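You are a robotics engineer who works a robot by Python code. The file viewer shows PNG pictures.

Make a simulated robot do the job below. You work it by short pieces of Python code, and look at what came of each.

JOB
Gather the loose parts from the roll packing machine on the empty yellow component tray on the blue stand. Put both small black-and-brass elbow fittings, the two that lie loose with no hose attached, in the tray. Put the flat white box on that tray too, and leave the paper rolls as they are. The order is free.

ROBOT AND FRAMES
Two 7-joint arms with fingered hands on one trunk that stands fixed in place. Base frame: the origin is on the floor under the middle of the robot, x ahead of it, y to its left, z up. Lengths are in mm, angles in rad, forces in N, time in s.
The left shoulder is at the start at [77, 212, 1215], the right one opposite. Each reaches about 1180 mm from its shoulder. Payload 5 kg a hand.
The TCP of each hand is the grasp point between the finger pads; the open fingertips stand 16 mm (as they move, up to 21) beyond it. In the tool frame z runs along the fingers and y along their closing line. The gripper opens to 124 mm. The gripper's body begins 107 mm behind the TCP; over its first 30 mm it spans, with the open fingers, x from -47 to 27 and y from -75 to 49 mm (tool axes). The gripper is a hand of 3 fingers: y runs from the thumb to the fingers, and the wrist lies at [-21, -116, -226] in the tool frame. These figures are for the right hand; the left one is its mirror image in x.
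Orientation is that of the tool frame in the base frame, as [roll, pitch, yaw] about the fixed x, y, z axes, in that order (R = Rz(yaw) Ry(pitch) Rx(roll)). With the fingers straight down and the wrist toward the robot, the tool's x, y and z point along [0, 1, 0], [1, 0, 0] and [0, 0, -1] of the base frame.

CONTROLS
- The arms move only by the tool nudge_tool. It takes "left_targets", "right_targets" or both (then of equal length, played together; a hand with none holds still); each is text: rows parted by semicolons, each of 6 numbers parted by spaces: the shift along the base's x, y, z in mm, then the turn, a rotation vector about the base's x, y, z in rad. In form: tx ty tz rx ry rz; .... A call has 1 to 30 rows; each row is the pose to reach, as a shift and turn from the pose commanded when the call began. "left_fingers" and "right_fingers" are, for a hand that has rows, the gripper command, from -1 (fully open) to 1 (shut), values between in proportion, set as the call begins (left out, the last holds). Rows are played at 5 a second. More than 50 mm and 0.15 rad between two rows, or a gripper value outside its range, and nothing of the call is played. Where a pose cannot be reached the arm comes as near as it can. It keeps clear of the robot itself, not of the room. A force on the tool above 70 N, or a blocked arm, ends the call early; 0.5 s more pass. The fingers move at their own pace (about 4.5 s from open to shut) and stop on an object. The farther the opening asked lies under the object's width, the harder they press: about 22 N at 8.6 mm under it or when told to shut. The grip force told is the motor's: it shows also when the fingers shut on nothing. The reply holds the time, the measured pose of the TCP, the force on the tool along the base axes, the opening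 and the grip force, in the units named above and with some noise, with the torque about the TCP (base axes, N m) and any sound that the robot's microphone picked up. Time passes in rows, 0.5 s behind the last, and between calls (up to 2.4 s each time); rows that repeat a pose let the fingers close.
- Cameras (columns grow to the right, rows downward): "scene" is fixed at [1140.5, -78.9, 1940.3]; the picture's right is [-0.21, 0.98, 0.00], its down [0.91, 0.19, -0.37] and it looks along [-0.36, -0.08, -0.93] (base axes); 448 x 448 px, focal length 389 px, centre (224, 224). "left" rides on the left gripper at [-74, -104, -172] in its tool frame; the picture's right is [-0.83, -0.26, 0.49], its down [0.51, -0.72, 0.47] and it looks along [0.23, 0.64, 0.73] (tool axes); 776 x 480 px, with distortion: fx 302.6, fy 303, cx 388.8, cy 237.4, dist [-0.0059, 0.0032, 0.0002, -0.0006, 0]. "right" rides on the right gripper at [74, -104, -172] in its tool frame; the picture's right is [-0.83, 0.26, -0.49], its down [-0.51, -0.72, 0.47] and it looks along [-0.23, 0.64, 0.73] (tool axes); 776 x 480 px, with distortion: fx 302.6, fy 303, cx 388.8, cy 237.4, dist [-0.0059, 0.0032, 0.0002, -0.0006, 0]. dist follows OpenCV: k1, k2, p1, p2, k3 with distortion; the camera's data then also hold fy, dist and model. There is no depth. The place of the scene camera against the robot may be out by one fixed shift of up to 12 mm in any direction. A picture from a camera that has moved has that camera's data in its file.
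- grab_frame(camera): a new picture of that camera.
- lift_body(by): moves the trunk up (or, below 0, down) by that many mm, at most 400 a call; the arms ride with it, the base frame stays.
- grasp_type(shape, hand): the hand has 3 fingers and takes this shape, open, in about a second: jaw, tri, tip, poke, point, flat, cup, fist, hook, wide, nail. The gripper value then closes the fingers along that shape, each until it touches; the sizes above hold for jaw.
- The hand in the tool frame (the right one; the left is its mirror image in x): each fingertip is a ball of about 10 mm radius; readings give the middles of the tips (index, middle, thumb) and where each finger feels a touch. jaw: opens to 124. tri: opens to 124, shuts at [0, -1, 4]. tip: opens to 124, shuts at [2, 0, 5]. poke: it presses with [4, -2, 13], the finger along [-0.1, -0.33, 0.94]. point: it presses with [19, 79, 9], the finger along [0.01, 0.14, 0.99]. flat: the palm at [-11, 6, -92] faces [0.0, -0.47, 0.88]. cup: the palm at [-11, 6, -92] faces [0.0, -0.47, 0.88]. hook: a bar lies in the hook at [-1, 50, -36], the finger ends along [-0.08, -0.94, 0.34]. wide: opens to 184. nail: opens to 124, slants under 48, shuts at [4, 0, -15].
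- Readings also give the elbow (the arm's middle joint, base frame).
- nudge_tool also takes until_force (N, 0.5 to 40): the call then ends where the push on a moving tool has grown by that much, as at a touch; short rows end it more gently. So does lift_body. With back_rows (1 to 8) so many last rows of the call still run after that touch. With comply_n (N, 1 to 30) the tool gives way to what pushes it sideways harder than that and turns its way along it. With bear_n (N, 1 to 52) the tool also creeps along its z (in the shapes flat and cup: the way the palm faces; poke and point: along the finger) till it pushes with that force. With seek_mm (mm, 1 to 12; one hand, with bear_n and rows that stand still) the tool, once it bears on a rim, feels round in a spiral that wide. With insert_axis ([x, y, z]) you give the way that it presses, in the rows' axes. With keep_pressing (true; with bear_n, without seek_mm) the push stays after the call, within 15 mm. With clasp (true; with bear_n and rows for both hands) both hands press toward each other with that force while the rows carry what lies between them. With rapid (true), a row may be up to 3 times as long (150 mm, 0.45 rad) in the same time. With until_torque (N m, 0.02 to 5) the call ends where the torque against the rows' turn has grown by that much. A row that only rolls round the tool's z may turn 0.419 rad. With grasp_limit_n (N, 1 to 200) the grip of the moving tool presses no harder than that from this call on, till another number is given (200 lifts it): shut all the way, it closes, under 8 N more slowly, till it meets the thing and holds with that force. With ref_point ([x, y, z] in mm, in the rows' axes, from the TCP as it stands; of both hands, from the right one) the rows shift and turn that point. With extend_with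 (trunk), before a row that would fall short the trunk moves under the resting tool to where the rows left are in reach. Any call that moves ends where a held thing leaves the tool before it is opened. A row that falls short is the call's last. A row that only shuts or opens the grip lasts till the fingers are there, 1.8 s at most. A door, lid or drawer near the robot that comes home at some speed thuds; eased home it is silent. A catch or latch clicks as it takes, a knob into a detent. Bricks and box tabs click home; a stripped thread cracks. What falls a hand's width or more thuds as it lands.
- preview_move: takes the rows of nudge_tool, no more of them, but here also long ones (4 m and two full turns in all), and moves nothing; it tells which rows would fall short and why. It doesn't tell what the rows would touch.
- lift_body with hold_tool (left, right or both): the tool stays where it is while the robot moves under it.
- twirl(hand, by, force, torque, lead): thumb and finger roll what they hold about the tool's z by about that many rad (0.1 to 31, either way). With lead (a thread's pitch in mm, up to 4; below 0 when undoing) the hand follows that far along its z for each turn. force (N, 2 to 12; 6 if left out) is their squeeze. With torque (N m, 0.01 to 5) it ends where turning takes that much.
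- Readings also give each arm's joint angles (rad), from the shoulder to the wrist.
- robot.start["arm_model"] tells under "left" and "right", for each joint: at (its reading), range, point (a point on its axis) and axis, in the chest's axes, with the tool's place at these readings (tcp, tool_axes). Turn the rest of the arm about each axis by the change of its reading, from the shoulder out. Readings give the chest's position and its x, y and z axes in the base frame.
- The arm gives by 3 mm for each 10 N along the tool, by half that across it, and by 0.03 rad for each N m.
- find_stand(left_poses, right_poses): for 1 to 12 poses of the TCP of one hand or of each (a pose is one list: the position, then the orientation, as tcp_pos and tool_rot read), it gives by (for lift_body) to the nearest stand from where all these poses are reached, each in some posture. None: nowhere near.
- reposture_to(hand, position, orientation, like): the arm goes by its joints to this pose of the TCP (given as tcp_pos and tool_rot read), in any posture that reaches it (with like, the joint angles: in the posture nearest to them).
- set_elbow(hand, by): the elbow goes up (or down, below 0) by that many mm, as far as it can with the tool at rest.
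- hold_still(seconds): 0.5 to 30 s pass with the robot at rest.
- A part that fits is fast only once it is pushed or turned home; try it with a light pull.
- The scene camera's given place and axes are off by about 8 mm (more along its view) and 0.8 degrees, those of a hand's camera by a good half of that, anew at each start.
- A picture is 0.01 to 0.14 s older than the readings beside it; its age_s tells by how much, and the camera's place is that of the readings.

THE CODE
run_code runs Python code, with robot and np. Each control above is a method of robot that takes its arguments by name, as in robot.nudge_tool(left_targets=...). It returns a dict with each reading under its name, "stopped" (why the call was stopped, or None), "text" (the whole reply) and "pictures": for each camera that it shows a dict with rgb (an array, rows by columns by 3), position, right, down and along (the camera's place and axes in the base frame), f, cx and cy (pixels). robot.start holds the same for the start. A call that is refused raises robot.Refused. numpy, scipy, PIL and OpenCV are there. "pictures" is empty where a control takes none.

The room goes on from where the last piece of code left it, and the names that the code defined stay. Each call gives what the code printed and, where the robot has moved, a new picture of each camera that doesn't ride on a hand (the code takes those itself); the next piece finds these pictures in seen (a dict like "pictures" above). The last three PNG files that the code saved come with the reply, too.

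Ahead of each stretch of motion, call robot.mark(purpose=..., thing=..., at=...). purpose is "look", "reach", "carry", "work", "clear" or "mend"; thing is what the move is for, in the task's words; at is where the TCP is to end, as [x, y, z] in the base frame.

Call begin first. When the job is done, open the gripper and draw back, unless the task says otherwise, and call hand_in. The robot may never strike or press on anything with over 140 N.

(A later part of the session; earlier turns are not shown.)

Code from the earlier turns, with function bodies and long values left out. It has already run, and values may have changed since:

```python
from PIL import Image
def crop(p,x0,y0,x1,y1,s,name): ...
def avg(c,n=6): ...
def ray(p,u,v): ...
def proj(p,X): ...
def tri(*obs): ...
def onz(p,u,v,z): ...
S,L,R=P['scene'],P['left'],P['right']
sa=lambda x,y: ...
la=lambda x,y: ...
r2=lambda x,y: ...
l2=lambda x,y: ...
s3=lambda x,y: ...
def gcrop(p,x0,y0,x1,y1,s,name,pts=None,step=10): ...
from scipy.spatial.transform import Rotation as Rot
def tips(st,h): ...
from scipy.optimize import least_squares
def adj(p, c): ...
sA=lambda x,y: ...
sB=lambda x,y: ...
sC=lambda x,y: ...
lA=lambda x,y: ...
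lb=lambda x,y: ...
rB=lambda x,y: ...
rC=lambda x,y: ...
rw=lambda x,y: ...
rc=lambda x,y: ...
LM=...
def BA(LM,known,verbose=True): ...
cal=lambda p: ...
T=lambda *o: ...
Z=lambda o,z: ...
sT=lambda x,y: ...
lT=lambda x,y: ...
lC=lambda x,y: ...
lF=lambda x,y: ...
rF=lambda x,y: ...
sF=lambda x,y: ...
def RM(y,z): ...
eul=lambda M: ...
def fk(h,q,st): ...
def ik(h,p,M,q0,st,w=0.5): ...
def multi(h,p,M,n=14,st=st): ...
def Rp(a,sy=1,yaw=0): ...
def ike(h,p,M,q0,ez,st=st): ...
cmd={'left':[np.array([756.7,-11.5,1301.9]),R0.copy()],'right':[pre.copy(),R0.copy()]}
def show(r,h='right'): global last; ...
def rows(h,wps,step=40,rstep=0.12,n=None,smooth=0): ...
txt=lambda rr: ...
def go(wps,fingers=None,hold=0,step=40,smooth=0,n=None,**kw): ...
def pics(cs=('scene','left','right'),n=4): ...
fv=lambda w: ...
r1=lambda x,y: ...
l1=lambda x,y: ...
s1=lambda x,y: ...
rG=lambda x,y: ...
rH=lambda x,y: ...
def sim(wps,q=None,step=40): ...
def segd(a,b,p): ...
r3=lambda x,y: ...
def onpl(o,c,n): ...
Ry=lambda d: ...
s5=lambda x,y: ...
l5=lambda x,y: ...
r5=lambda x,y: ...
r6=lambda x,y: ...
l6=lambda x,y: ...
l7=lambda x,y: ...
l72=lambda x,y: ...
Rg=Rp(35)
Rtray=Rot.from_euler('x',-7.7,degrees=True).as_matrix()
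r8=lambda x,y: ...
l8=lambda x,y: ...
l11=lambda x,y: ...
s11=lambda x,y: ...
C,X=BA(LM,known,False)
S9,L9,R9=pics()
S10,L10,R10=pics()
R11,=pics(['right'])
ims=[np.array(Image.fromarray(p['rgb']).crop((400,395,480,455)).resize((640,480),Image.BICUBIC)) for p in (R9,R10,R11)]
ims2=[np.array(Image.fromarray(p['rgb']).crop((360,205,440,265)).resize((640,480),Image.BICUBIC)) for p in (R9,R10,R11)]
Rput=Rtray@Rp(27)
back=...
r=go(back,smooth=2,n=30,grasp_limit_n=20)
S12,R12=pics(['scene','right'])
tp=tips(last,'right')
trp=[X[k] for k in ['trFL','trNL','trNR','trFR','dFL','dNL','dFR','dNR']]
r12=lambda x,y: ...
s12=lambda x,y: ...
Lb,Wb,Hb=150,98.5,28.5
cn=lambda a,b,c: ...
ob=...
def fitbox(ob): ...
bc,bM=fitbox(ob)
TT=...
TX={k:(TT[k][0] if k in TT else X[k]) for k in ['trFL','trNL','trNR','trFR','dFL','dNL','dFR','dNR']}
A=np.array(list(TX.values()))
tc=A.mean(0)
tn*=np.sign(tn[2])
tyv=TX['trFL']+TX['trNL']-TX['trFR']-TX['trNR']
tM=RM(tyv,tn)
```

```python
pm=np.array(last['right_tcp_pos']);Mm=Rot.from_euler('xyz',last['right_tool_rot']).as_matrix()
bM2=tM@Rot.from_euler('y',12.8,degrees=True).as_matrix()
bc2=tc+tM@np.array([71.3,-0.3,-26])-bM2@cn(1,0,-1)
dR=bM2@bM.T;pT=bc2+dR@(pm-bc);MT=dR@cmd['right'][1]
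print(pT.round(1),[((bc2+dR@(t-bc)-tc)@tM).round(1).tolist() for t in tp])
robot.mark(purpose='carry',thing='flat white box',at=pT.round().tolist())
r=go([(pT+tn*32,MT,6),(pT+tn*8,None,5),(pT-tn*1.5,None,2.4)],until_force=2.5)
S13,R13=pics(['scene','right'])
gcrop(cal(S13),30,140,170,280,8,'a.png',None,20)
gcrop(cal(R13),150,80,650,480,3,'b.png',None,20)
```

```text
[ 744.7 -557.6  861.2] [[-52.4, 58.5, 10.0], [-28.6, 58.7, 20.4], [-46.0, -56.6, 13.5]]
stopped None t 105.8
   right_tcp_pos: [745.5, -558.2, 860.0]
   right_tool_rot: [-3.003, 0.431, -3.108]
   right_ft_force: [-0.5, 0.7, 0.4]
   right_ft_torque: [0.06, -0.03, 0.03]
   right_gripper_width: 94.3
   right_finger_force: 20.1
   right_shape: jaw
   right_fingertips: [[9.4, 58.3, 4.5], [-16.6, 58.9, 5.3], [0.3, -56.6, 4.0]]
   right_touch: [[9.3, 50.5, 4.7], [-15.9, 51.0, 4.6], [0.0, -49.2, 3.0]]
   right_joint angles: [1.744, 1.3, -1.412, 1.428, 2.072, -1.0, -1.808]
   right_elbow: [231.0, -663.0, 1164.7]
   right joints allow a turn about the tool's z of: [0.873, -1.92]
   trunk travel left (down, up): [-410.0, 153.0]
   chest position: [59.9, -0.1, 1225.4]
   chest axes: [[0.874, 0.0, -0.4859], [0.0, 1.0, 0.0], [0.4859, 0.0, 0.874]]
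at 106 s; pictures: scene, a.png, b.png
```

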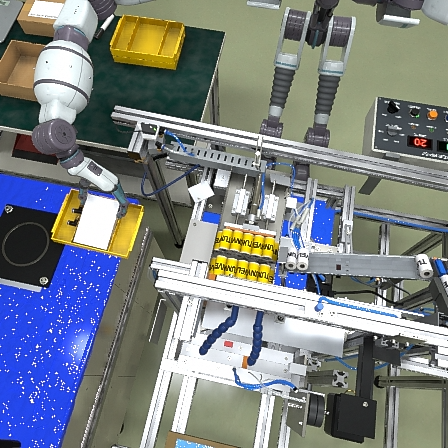

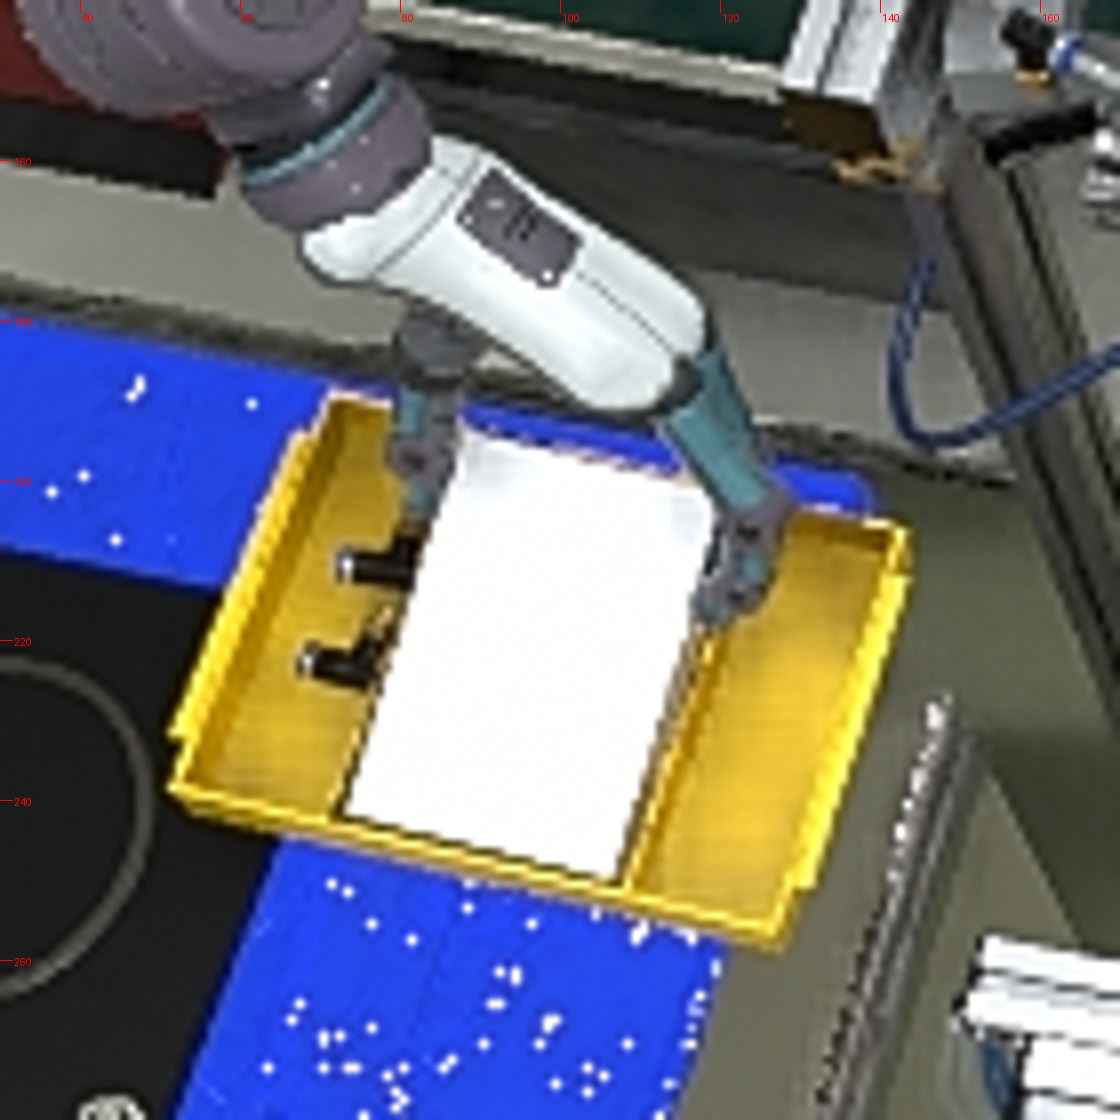

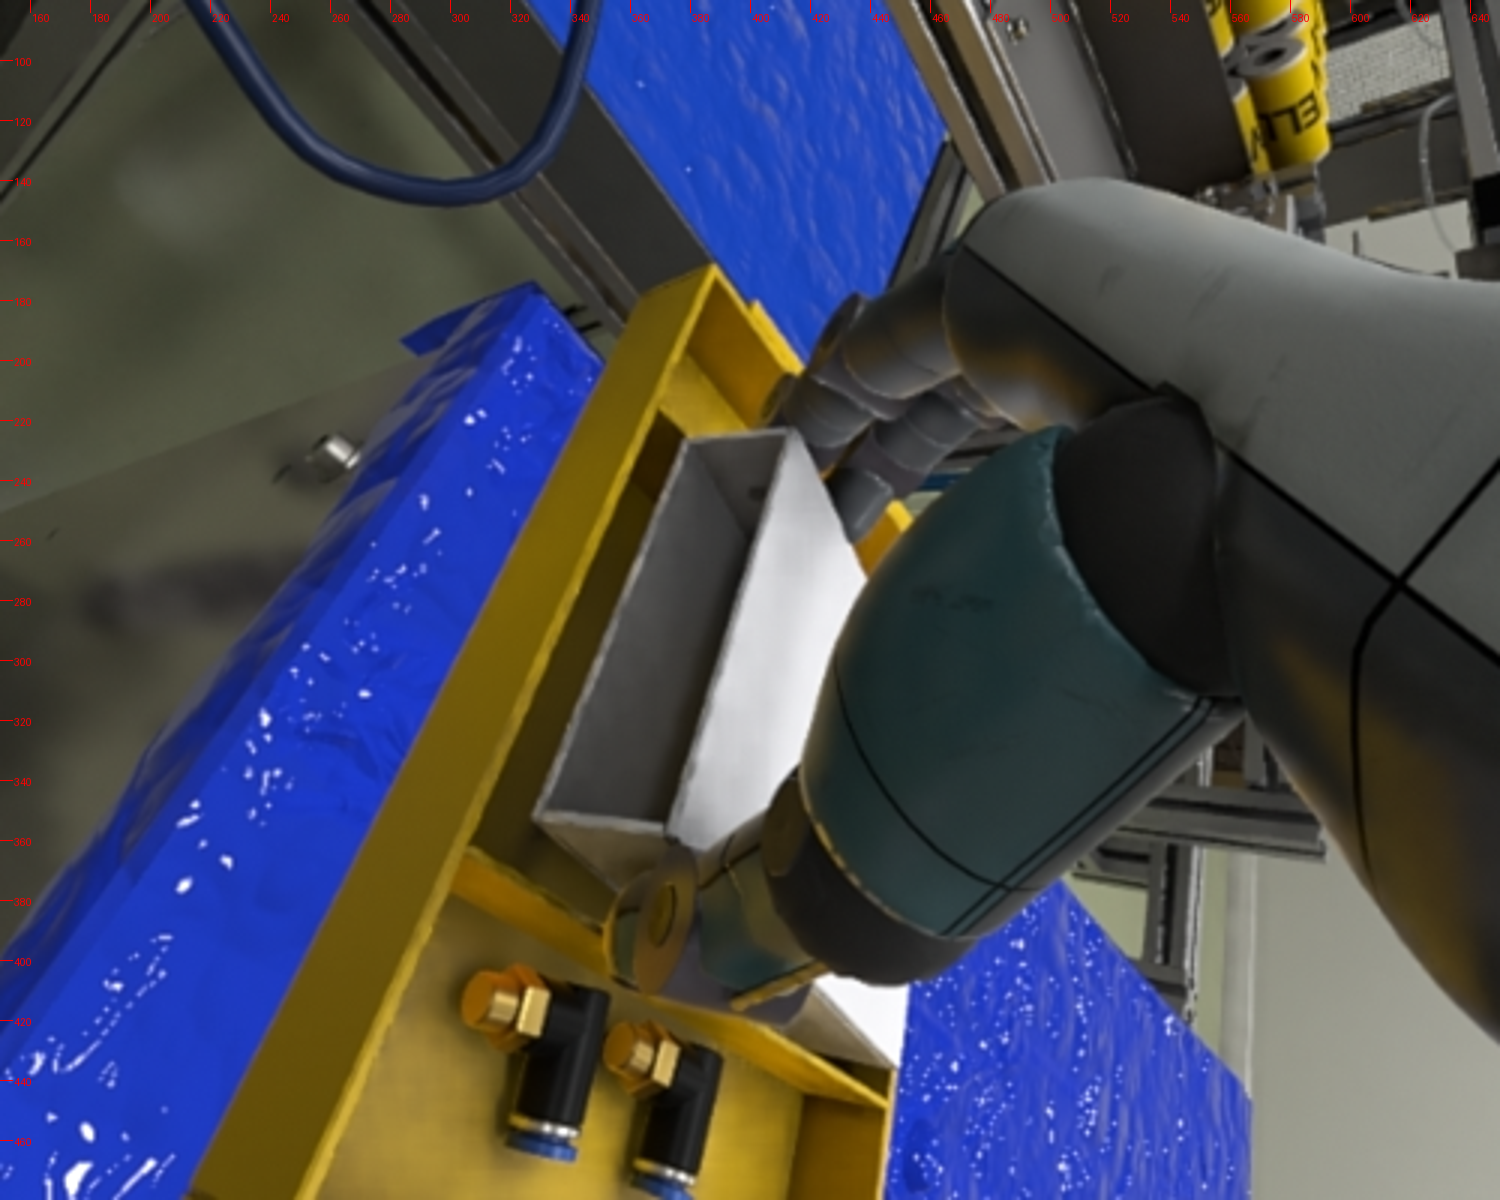

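```python
robot.mark(purpose='clear',thing='flat white box',at=[725,-560,1060])
p=cmd['right'][0].copy()
r=go([(p+tn*1,None,0.25),(p+tn*15,None,7),(p+tn*60,None,18),([725,-560,1060],None,30)],fingers=-1)
S14,R14,L14=pics(['scene','right','left'])
gcrop(cal(S14),30,140,170,280,8,'a.png',trp,20)
gcrop(cal(R14),100,150,500,480,3.5,'b.png',trp,20)
Image.fromarray(np.hstack([S['rgb'],S14['rgb']])).resize((1792,896),Image.LANCZOS).save('c.png')
```

```text
stopped None t 110.6
   right_tcp_pos: [726.8, -560.0, 1061.6]
   right_tool_rot: [-3.003, 0.429, -3.108]
   right_ft_force: [-0.5, 0.3, -0.4]
   right_ft_torque: [-0.03, 0.03, 0.02]
   right_gripper_width: 118.9
   right_finger_force: 0.1
   right_shape: jaw
   right_fingertips: [[9.1, 71.0, 4.1], [-16.0, 71.3, 4.7], [-0.1, -71.9, 1.9]]
   right_joint angles: [1.981, 1.356, -1.304, 1.506, 2.018, -1.295, -1.6]
   right_elbow: [211.4, -671.6, 1212.9]
   right joints allow a turn about the tool's z of: [4.014, -1.92]
   trunk travel left (down, up): [-410.0, 153.0]
   chest position: [59.3, 0.2, 1224.9]
   chest axes: [[0.875, 0.0, -0.4841], [0.0, 1.0, 0.0001], [0.4841, -0.0001, 0.875]]
at 111 s; pictures: scene, a.png, b.png, c.png
```

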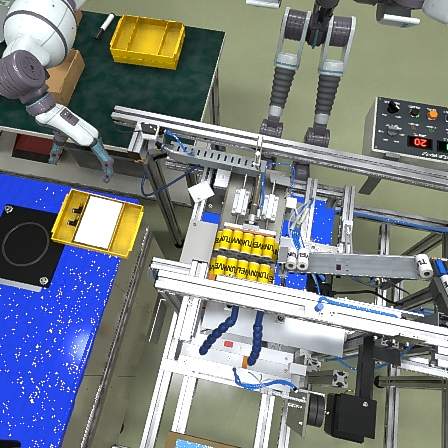

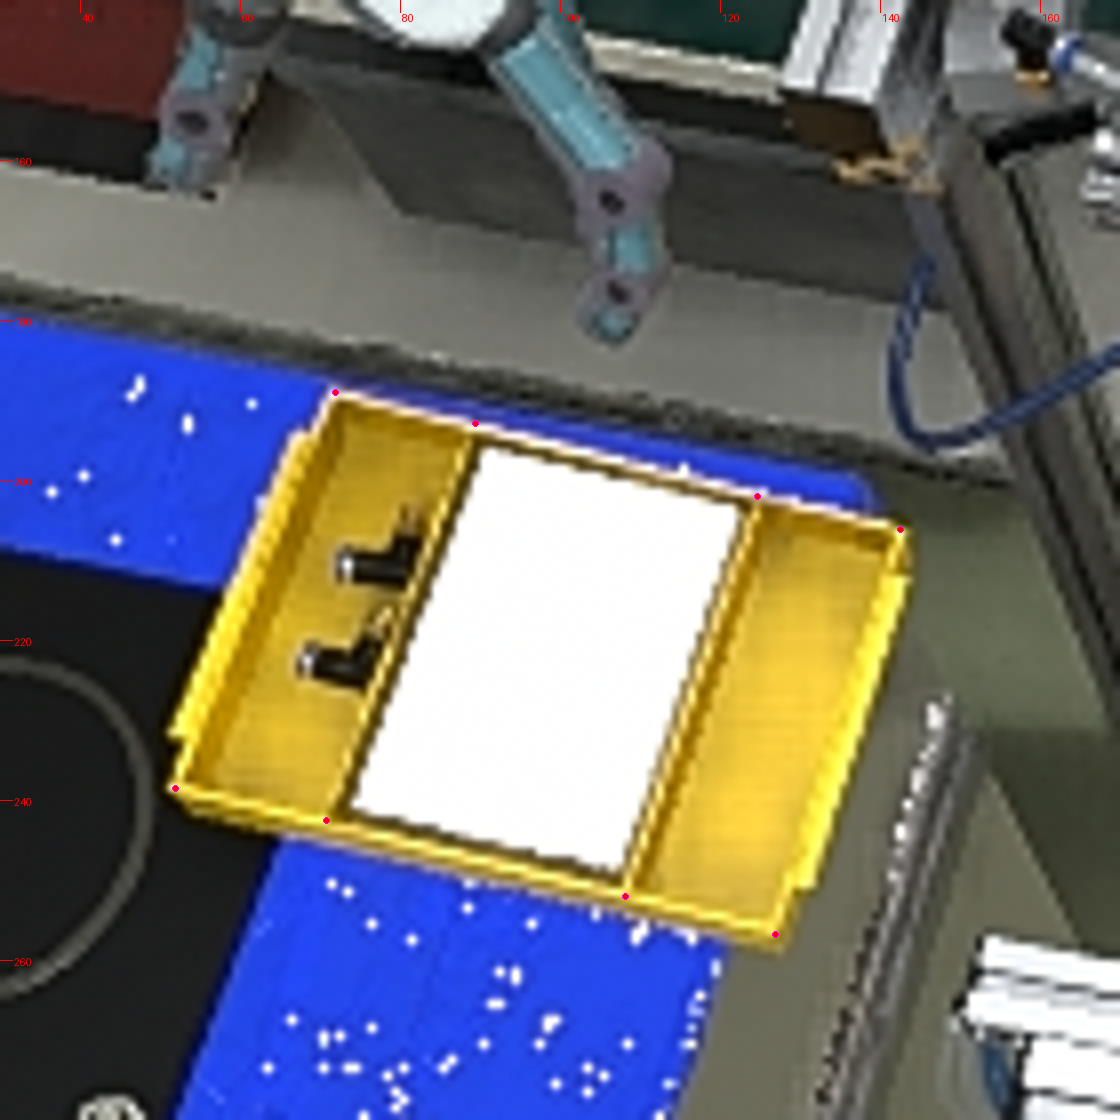

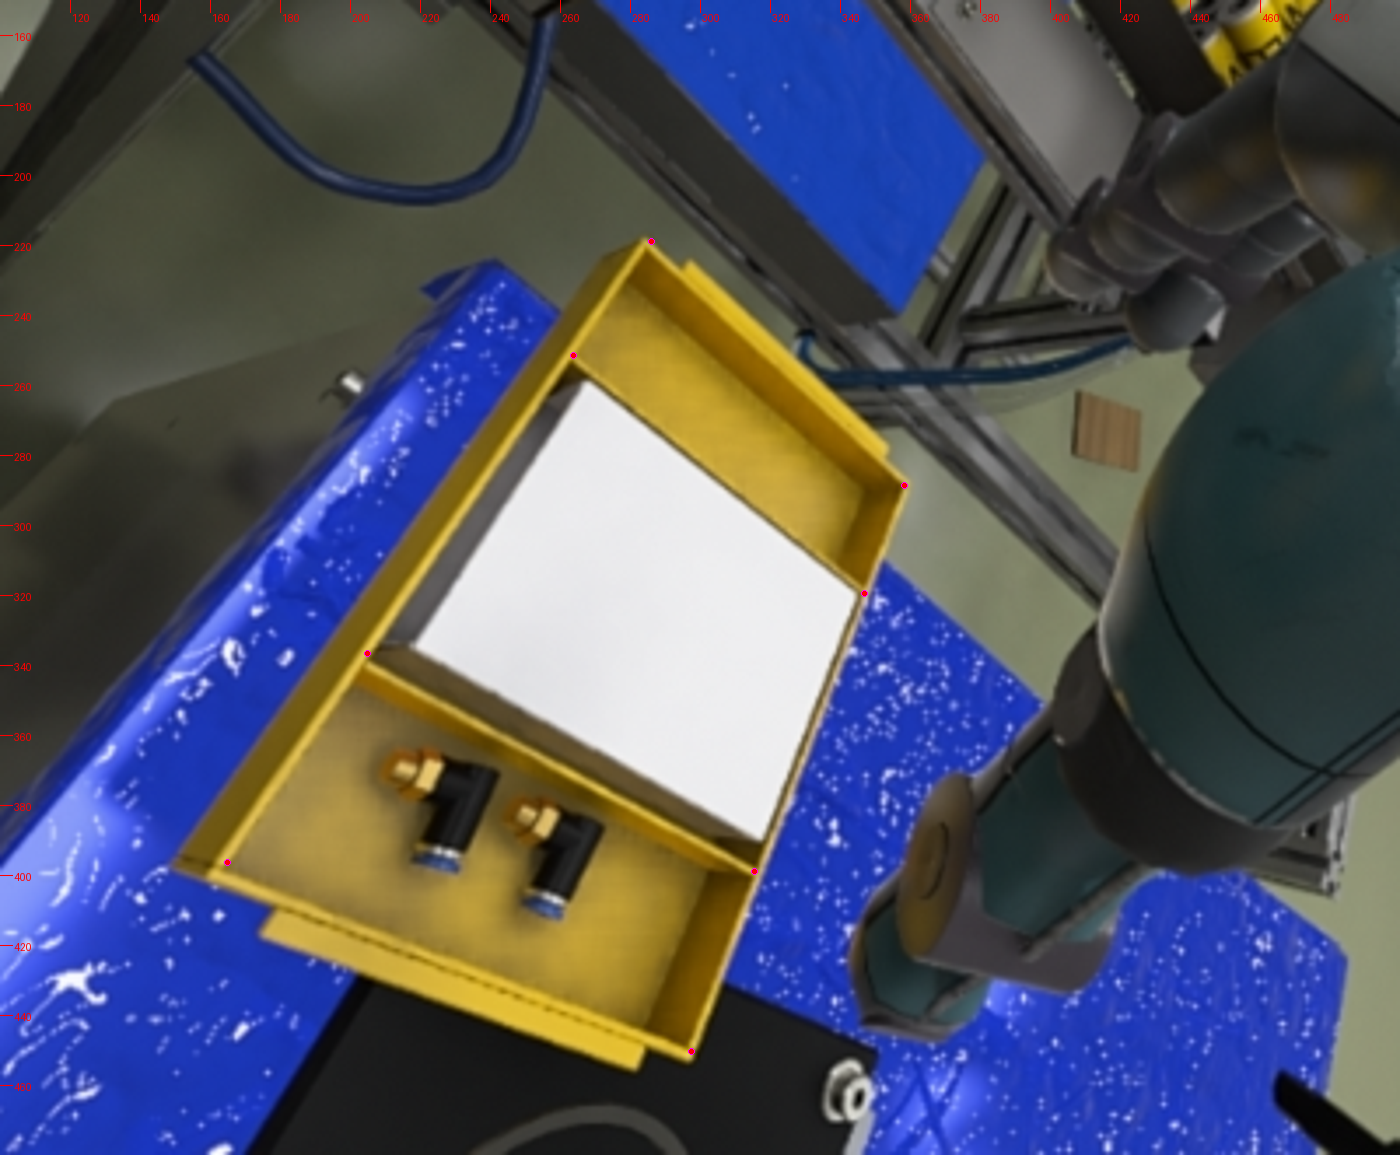

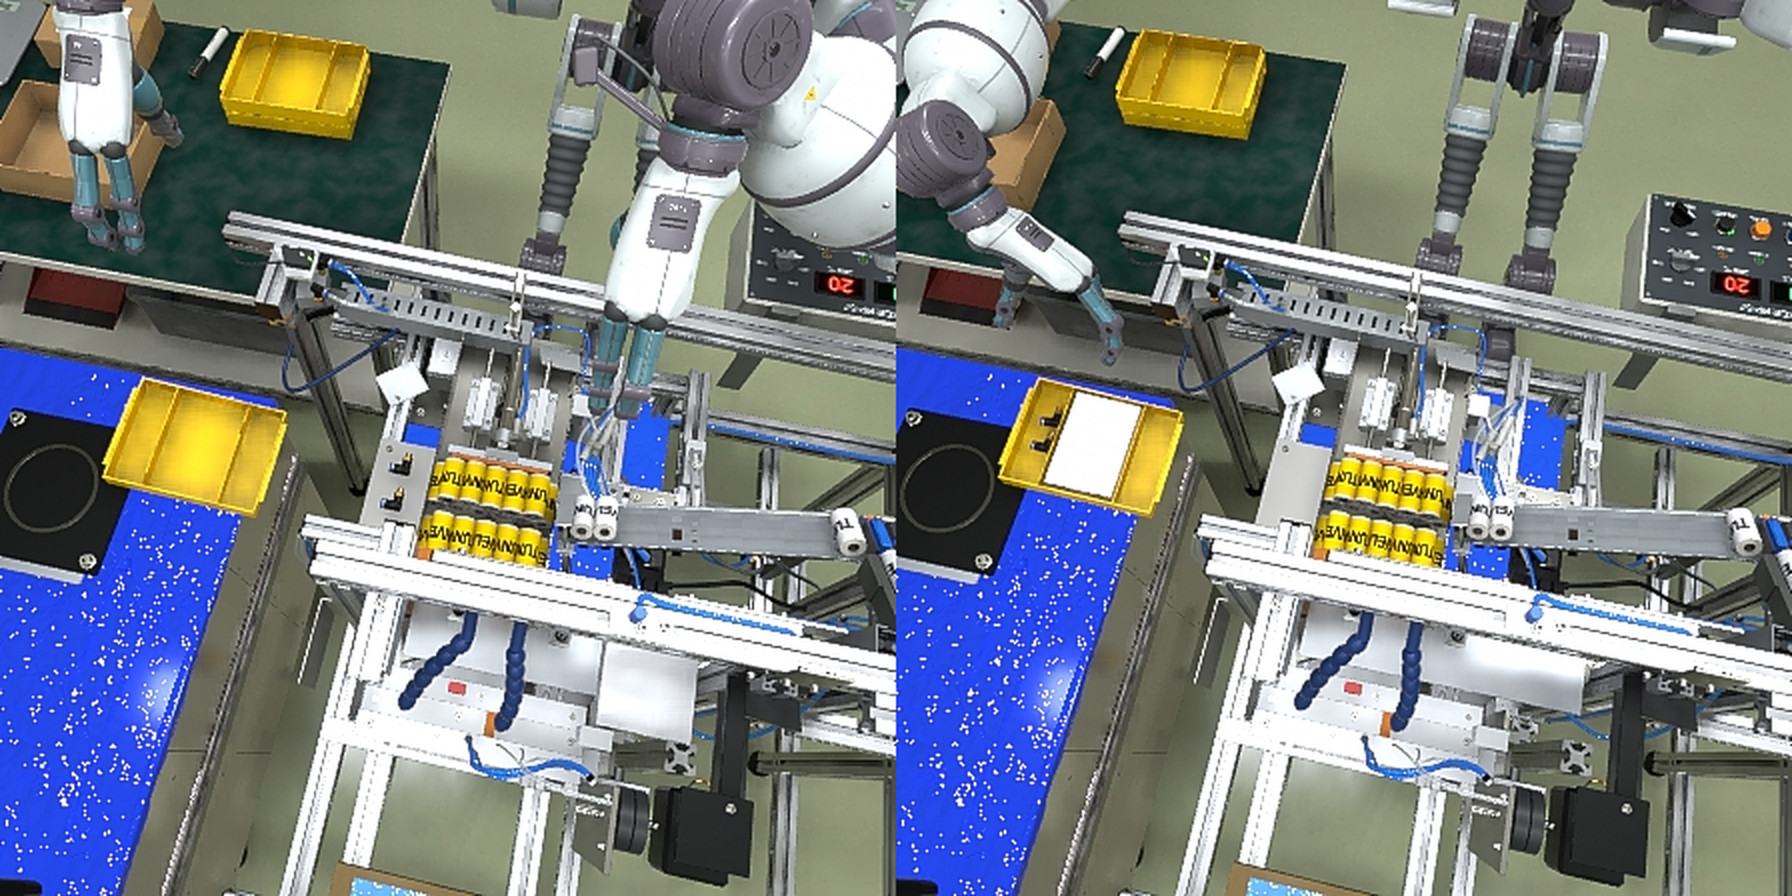

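Request:
hand_in()

```text
Handed in.
```

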